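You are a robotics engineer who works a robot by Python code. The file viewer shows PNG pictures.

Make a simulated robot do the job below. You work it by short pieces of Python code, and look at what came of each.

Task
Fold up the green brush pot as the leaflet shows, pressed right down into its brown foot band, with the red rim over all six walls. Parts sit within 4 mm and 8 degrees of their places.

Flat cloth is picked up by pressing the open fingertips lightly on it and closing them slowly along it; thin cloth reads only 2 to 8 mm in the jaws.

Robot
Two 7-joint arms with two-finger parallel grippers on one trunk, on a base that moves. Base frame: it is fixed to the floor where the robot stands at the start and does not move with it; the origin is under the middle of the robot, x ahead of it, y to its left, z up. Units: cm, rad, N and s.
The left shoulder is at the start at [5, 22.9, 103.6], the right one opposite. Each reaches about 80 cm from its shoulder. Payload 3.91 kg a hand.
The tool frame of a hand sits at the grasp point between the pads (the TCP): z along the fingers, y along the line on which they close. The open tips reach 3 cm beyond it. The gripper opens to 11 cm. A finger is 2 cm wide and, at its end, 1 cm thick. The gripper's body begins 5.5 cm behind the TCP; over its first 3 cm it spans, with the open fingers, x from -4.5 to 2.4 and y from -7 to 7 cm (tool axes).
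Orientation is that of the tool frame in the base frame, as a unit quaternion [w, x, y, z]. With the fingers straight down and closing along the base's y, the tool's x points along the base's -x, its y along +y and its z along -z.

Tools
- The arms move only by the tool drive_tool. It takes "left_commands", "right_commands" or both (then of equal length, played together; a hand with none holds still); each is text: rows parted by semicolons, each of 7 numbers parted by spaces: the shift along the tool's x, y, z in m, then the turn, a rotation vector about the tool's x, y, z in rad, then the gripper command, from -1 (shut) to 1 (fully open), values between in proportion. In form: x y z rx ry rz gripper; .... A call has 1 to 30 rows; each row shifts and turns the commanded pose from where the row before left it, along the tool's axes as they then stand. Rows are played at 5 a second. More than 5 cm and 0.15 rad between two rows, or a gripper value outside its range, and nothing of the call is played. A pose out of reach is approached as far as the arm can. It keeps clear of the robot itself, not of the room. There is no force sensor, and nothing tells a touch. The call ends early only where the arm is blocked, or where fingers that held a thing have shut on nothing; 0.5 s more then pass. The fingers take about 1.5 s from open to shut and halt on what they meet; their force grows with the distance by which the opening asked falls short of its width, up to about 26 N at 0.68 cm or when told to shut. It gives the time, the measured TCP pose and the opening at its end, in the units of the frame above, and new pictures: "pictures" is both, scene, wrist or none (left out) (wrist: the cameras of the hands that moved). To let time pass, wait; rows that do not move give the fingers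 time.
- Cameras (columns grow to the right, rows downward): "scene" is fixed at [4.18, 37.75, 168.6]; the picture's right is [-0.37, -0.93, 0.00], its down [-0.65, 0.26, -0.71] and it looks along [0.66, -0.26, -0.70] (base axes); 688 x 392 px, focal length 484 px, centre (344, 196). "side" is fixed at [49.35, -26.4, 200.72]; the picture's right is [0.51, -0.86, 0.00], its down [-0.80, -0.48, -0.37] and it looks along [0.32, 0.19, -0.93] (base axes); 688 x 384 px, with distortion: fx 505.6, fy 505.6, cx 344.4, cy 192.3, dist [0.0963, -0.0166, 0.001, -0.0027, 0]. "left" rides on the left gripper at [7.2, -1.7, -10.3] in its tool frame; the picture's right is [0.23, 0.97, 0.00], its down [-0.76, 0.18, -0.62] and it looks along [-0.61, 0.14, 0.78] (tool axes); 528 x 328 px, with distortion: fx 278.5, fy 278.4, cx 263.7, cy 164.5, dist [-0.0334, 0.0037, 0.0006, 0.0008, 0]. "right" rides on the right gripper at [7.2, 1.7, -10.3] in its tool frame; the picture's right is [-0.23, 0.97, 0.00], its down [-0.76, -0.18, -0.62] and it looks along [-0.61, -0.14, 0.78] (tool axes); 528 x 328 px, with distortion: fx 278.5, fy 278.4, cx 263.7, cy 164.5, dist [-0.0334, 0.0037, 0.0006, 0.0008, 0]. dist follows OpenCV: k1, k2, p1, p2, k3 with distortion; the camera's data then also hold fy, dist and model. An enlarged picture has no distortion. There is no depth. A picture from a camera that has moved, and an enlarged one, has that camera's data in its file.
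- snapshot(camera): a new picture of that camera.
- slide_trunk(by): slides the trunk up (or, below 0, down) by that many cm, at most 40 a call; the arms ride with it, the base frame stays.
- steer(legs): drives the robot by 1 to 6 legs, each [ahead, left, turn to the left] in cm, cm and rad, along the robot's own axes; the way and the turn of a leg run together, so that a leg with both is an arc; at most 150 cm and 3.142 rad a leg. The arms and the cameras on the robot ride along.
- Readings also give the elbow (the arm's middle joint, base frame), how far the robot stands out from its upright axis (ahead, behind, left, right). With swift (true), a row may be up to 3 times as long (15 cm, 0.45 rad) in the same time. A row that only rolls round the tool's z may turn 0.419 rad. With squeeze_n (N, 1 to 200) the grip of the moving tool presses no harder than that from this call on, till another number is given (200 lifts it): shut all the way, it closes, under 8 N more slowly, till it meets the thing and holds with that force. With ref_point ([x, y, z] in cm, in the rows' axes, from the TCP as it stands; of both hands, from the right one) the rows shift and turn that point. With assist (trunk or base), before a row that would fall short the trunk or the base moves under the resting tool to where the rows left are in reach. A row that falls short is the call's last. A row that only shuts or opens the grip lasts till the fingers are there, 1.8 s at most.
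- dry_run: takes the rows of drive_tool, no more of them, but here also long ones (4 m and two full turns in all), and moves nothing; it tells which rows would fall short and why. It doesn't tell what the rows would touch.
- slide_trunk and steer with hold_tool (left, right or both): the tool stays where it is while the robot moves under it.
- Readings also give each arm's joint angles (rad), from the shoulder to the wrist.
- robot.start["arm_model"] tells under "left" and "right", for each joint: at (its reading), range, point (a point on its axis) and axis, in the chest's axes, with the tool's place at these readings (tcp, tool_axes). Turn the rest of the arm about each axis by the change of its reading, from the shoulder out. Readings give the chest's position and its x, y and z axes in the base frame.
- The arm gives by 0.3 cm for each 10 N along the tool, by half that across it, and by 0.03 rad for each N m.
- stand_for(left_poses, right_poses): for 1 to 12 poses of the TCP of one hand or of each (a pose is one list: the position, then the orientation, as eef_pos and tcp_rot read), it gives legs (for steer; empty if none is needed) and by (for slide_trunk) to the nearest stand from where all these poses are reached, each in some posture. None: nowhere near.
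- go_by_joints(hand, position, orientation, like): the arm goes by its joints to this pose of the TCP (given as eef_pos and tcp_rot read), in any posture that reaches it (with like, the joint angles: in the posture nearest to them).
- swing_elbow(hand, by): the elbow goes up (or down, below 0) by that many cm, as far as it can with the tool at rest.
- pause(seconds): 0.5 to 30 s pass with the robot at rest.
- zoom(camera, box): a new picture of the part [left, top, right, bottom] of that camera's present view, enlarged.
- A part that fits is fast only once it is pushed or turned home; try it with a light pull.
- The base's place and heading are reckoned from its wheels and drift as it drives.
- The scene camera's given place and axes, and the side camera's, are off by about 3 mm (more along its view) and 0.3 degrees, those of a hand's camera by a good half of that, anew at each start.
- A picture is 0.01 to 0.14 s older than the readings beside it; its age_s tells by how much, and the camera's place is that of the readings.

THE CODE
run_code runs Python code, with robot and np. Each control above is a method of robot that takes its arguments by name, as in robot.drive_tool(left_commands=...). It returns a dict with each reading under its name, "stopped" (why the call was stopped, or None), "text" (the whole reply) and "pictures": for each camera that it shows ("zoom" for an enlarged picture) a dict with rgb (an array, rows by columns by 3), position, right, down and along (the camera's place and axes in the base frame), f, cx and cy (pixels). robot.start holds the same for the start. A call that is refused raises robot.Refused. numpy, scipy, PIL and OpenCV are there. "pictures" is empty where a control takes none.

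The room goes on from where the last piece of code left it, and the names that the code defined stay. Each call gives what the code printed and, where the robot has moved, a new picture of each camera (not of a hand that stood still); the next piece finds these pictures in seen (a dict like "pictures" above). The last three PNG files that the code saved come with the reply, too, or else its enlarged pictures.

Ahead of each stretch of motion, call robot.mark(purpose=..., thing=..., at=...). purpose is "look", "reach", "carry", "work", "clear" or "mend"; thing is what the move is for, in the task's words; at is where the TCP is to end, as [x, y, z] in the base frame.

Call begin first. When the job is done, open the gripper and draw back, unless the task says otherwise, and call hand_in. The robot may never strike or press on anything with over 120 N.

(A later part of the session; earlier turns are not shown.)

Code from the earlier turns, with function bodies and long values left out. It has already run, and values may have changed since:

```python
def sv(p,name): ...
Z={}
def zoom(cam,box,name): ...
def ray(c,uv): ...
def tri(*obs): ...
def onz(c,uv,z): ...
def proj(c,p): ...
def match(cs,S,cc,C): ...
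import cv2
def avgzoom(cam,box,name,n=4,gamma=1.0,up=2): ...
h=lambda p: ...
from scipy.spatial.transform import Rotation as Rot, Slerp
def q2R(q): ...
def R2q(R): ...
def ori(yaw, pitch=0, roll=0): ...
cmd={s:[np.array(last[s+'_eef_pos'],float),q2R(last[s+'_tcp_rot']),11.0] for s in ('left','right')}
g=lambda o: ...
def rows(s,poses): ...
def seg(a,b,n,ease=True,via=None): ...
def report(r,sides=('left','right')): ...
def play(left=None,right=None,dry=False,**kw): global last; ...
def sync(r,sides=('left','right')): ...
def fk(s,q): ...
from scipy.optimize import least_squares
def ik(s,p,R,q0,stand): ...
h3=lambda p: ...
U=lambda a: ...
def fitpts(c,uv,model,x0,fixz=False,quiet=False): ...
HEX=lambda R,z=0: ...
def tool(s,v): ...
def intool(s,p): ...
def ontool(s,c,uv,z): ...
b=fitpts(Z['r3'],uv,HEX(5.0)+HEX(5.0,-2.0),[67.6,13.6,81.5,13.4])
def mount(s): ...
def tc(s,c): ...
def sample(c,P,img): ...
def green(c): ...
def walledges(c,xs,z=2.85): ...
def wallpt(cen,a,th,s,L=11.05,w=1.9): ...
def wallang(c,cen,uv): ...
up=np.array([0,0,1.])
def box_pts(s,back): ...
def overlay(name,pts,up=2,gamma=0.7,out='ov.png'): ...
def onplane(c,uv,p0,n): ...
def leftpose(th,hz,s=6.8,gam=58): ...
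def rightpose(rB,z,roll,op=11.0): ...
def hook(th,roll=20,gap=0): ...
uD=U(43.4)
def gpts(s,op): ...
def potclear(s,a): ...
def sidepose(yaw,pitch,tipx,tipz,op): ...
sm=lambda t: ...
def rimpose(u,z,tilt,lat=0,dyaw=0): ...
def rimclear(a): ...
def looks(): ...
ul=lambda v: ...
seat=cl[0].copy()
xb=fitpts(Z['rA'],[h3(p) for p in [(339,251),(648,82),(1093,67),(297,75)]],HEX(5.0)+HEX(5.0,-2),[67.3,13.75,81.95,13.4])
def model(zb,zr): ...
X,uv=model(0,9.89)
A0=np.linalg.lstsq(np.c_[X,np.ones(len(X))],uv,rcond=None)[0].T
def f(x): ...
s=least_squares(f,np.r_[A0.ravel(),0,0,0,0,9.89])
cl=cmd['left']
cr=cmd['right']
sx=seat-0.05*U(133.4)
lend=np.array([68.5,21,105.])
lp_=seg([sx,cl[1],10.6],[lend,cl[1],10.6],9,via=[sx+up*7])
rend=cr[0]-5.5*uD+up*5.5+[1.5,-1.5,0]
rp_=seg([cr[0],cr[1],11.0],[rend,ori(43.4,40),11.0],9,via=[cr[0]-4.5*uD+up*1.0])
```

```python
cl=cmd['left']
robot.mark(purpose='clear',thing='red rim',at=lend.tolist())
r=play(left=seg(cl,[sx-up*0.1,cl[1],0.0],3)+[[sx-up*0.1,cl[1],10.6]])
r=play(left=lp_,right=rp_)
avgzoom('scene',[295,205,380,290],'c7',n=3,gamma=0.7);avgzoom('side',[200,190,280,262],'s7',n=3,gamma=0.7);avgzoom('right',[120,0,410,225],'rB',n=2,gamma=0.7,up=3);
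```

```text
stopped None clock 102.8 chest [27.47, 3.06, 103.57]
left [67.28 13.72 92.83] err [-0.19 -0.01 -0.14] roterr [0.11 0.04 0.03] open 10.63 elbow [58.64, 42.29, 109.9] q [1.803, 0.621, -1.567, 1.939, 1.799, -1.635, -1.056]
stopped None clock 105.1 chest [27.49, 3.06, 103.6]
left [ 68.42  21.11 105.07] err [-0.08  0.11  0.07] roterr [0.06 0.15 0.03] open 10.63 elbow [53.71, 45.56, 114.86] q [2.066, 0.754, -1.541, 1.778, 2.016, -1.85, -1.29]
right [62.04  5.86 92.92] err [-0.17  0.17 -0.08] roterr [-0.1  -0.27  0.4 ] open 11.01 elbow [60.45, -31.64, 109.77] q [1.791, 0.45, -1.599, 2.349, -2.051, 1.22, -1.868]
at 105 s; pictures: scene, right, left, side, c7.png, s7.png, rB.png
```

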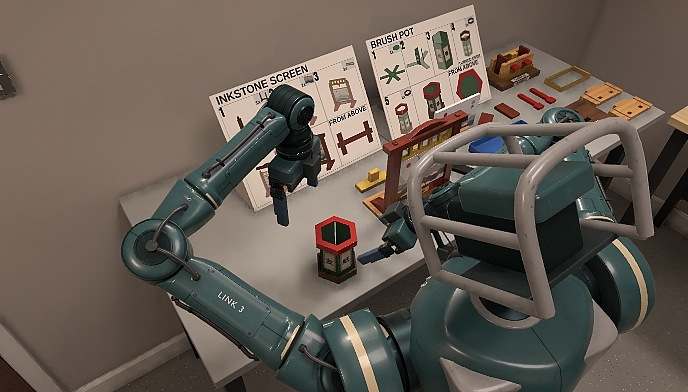

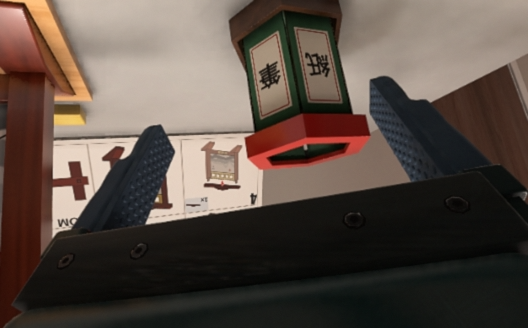

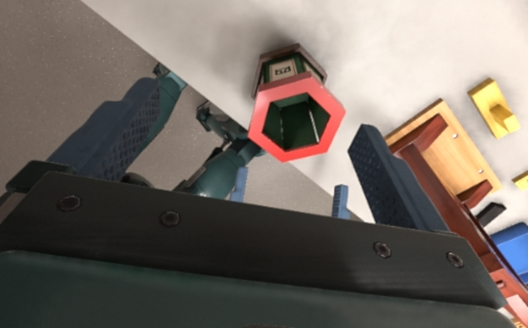

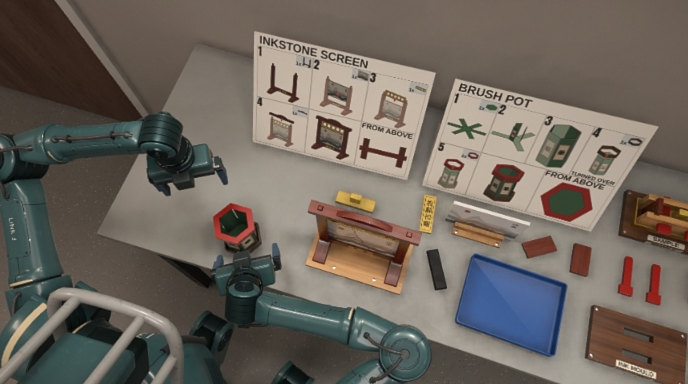

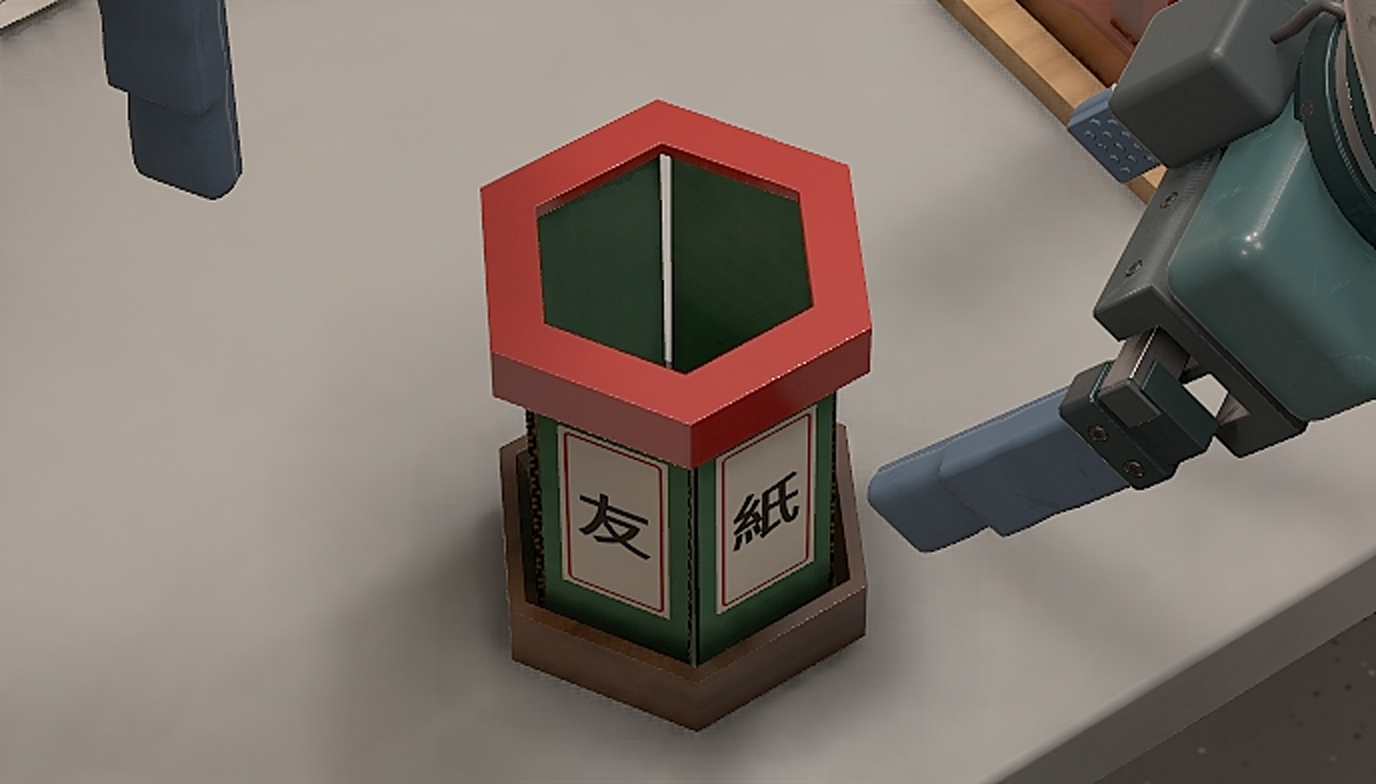

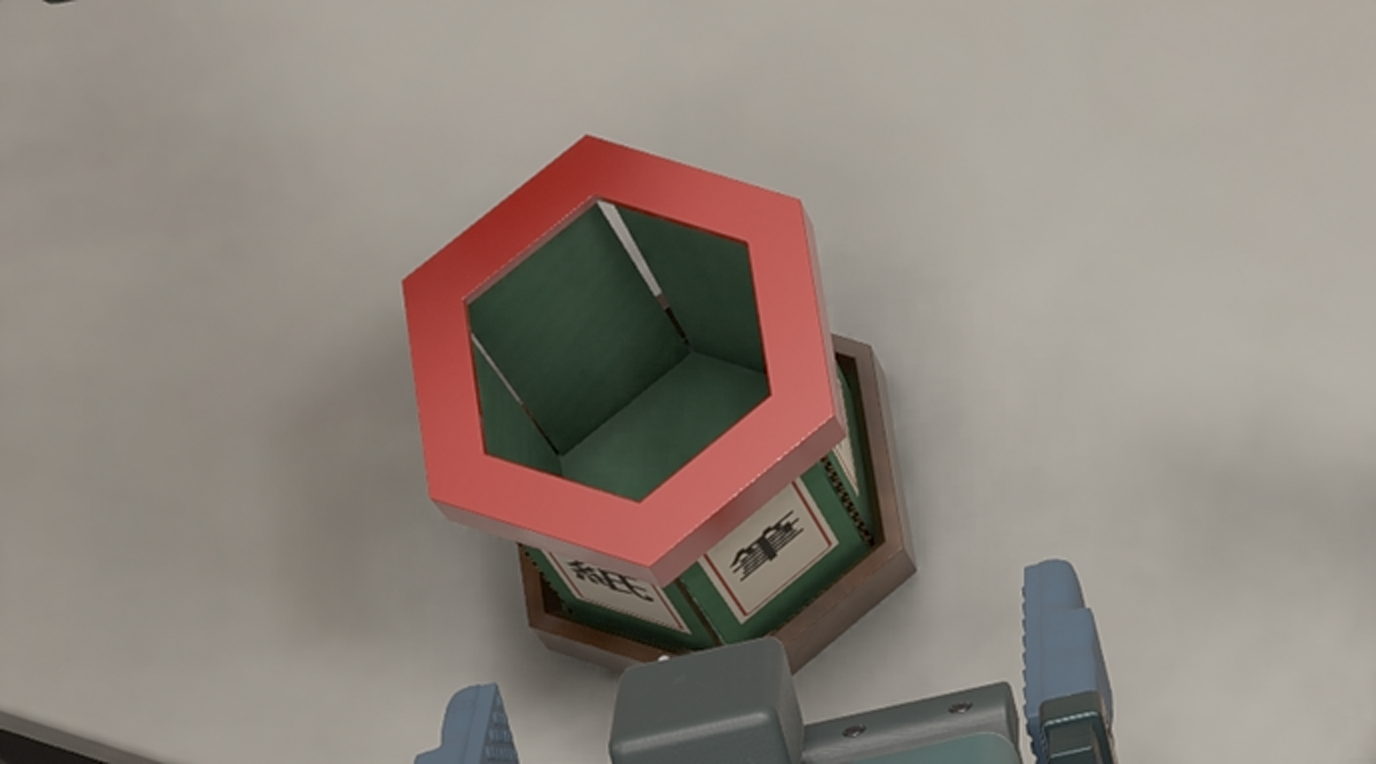

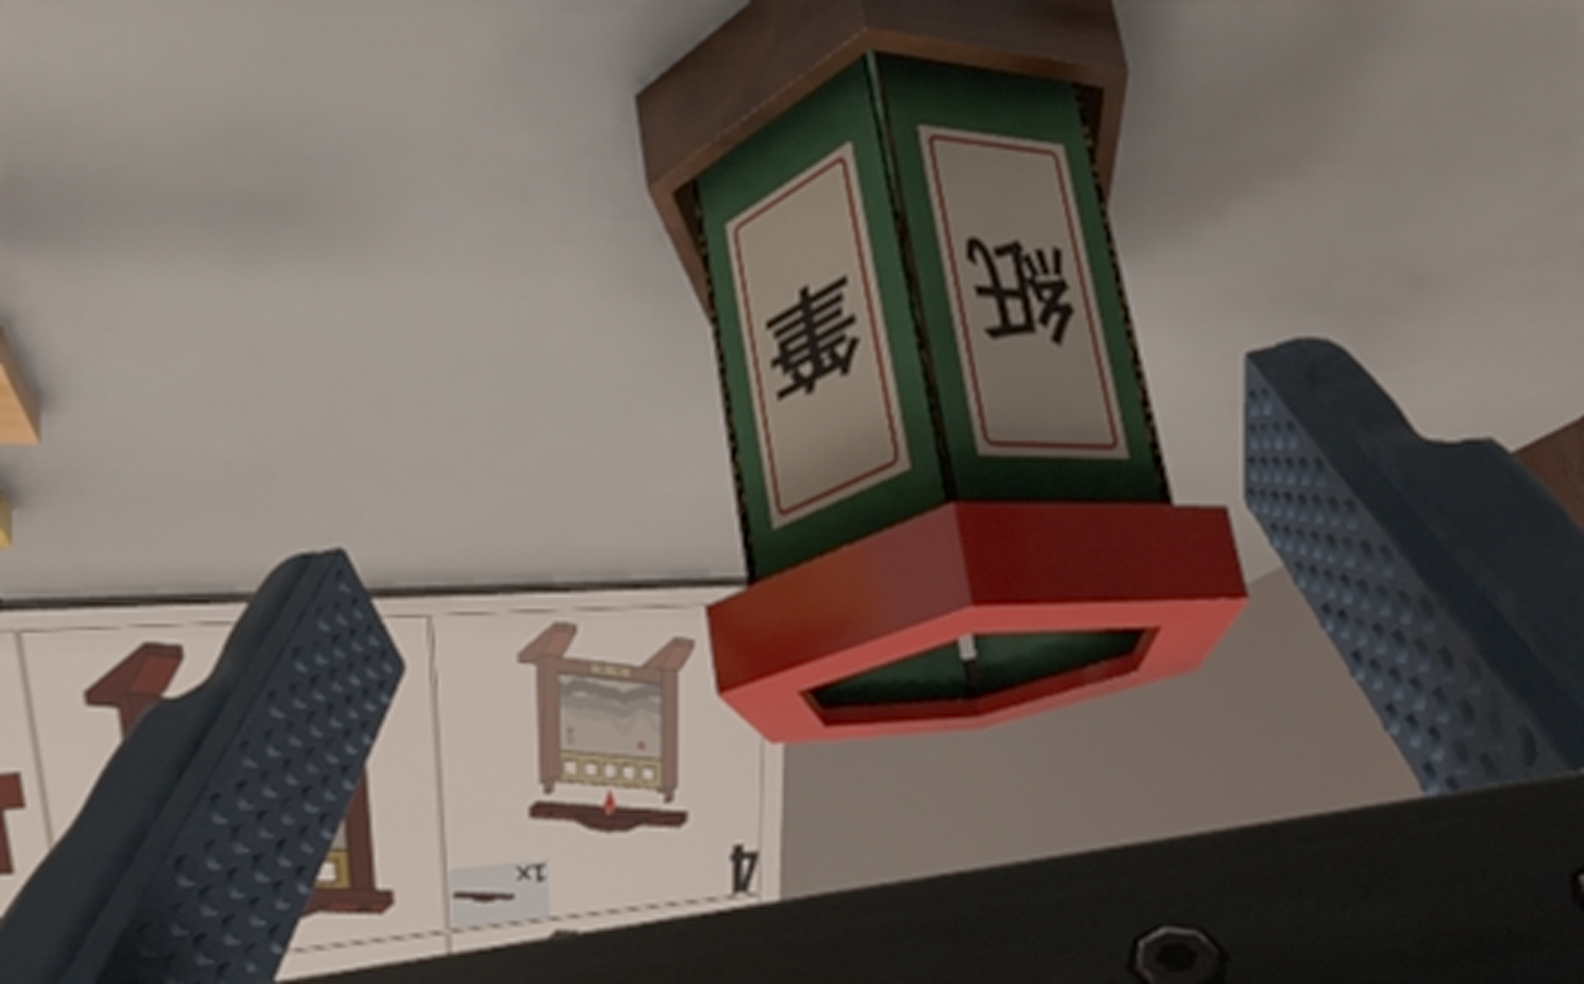

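```python
S_,C_=Z['s7'],Z['c7']
RP=np.array([tri((S_,h(a)),(C_,h(b)))[0] for a,b in [((430,498),(691,424)),((649,567),(872,327)),((834,415),(849,165)),((802,199),(658,99)),((586,134),(481,189)),((402,282),(492,352))]])
BP=np.array([tri((S_,h(a)),(C_,h(b)))[0] for a,b in [((529,623),(696,681)),((904,545),(845,426))]])
rc=RP.mean(0);bc_=(BP[0]-5.01*U(163.4)+BP[1]-5.01*U(283.4))/2
print('rim - band',rc-bc_,'rim z',RP[:,2],'yaw',np.degrees(np.arctan2((RP-rc)[:,1],(RP-rc)[:,0]))%60)
xb=fitpts(Z['rB'],[h3(p) for p in [(649,190),(864,28),(1128,72),(637,97)]],HEX(5.0)+HEX(5.0,-2),[67.3,13.75,81.95,13.4])
xr2=fitpts(Z['rB'],[h3(p) for p in [(720,693),(970,604),(1247,597),(1195,670),(982,727),(769,742),(707,607),(953,501),(1227,507)]],HEX(4.99)+HEX(4.99,-1.5),[67.3,13.75,91.3,13.4]);print(xr2-xb)
if np.linalg.norm((rc-bc_)[:2])<0.25:
    cr=cmd['right'];e_=np.array([62,1.5,101.])
    path=seg(cr,[e_,ori(35,30),11.0],6);d=play(right=path,dry=True)
    if 'every row' in d['text']:
        robot.mark(purpose='clear',thing='green brush pot',at=e_.tolist());r=play(right=path)
    old=Z['c7']['rgb'].copy();avgzoom('scene',[295,205,380,290],'c7',n=3,gamma=0.7)
    for nm,sl in (('rim',np.s_[40:240,230:440]),('band',np.s_[280:375,245:425])):
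        print(nm,'shift px',cv2.phaseCorrelate(old[sl][...,0].copy(),Z['c7']['rgb'][sl][...,0].copy()))
```

```text
rim - band [0.04 0.04 9.63] rim z [90.7  90.65 90.64 90.58 90.6  90.65] yaw [43.5  43.27 43.26 43.44 43.45 43.67]
fit [67.42 13.81 81.7  13.9 ] rms 0.24 [4, 3, 2, 10]
fit [67.5  13.85 91.27 13.39] rms 0.53 [4, 3, 2, 1, 0, 5, 10, 9, 8]
[ 0.08  0.03  9.57 -0.5 ]
every row is in reach
stopped None clock 106.8 chest [27.48, 3.07, 103.6]
right [ 61.89   1.67 101.  ] err [-0.11  0.17  0.  ] roterr [-0.16  0.04  0.15] open 11.01 elbow [58.12, -33.4, 115.13] q [1.991, 0.515, -1.424, 2.234, -1.541, 1.401, -1.97]
rim shift px ((-0.009894038915859937, -0.010504711945145573), 0.9831623370528472)
band shift px ((-0.009421374907560676, -0.0006523915413296777), 0.9715998381052949)
at 107 s; pictures: scene, right, side, c7.png
```

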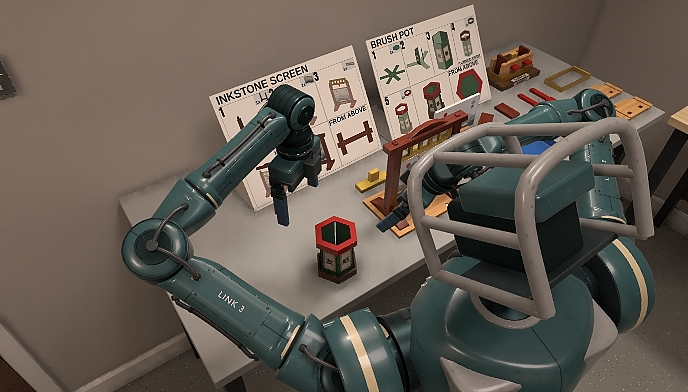

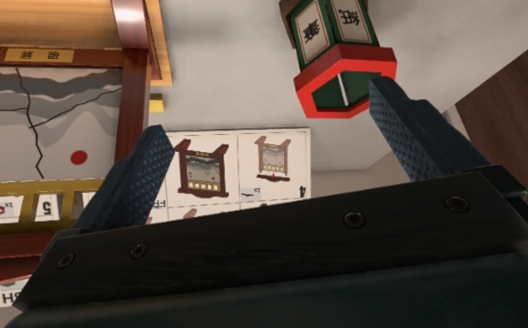

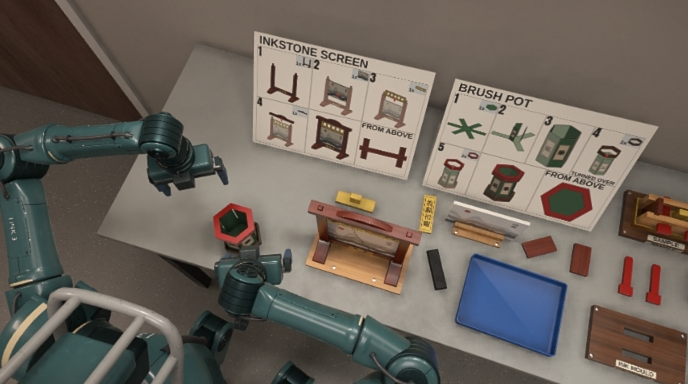

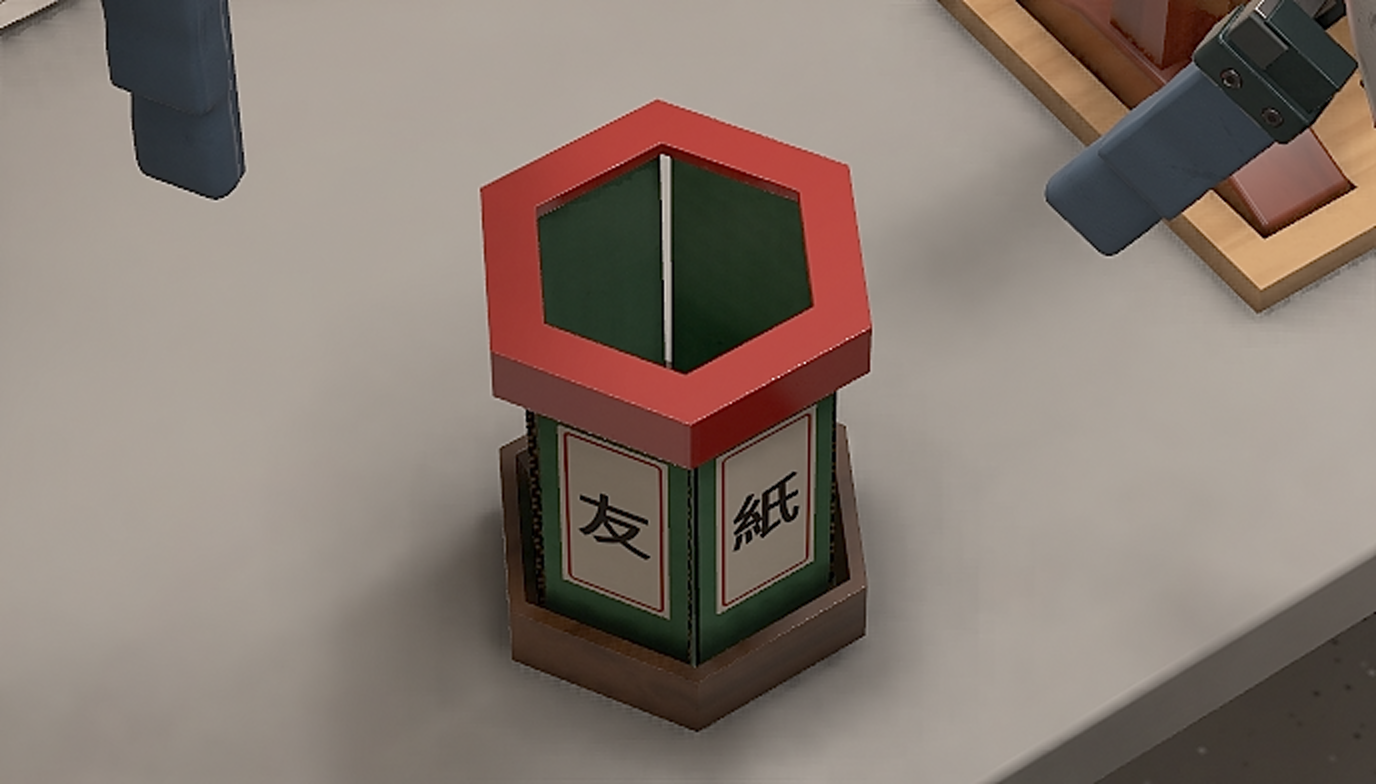

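Request:
hand_in()

```text
Handed in.
```

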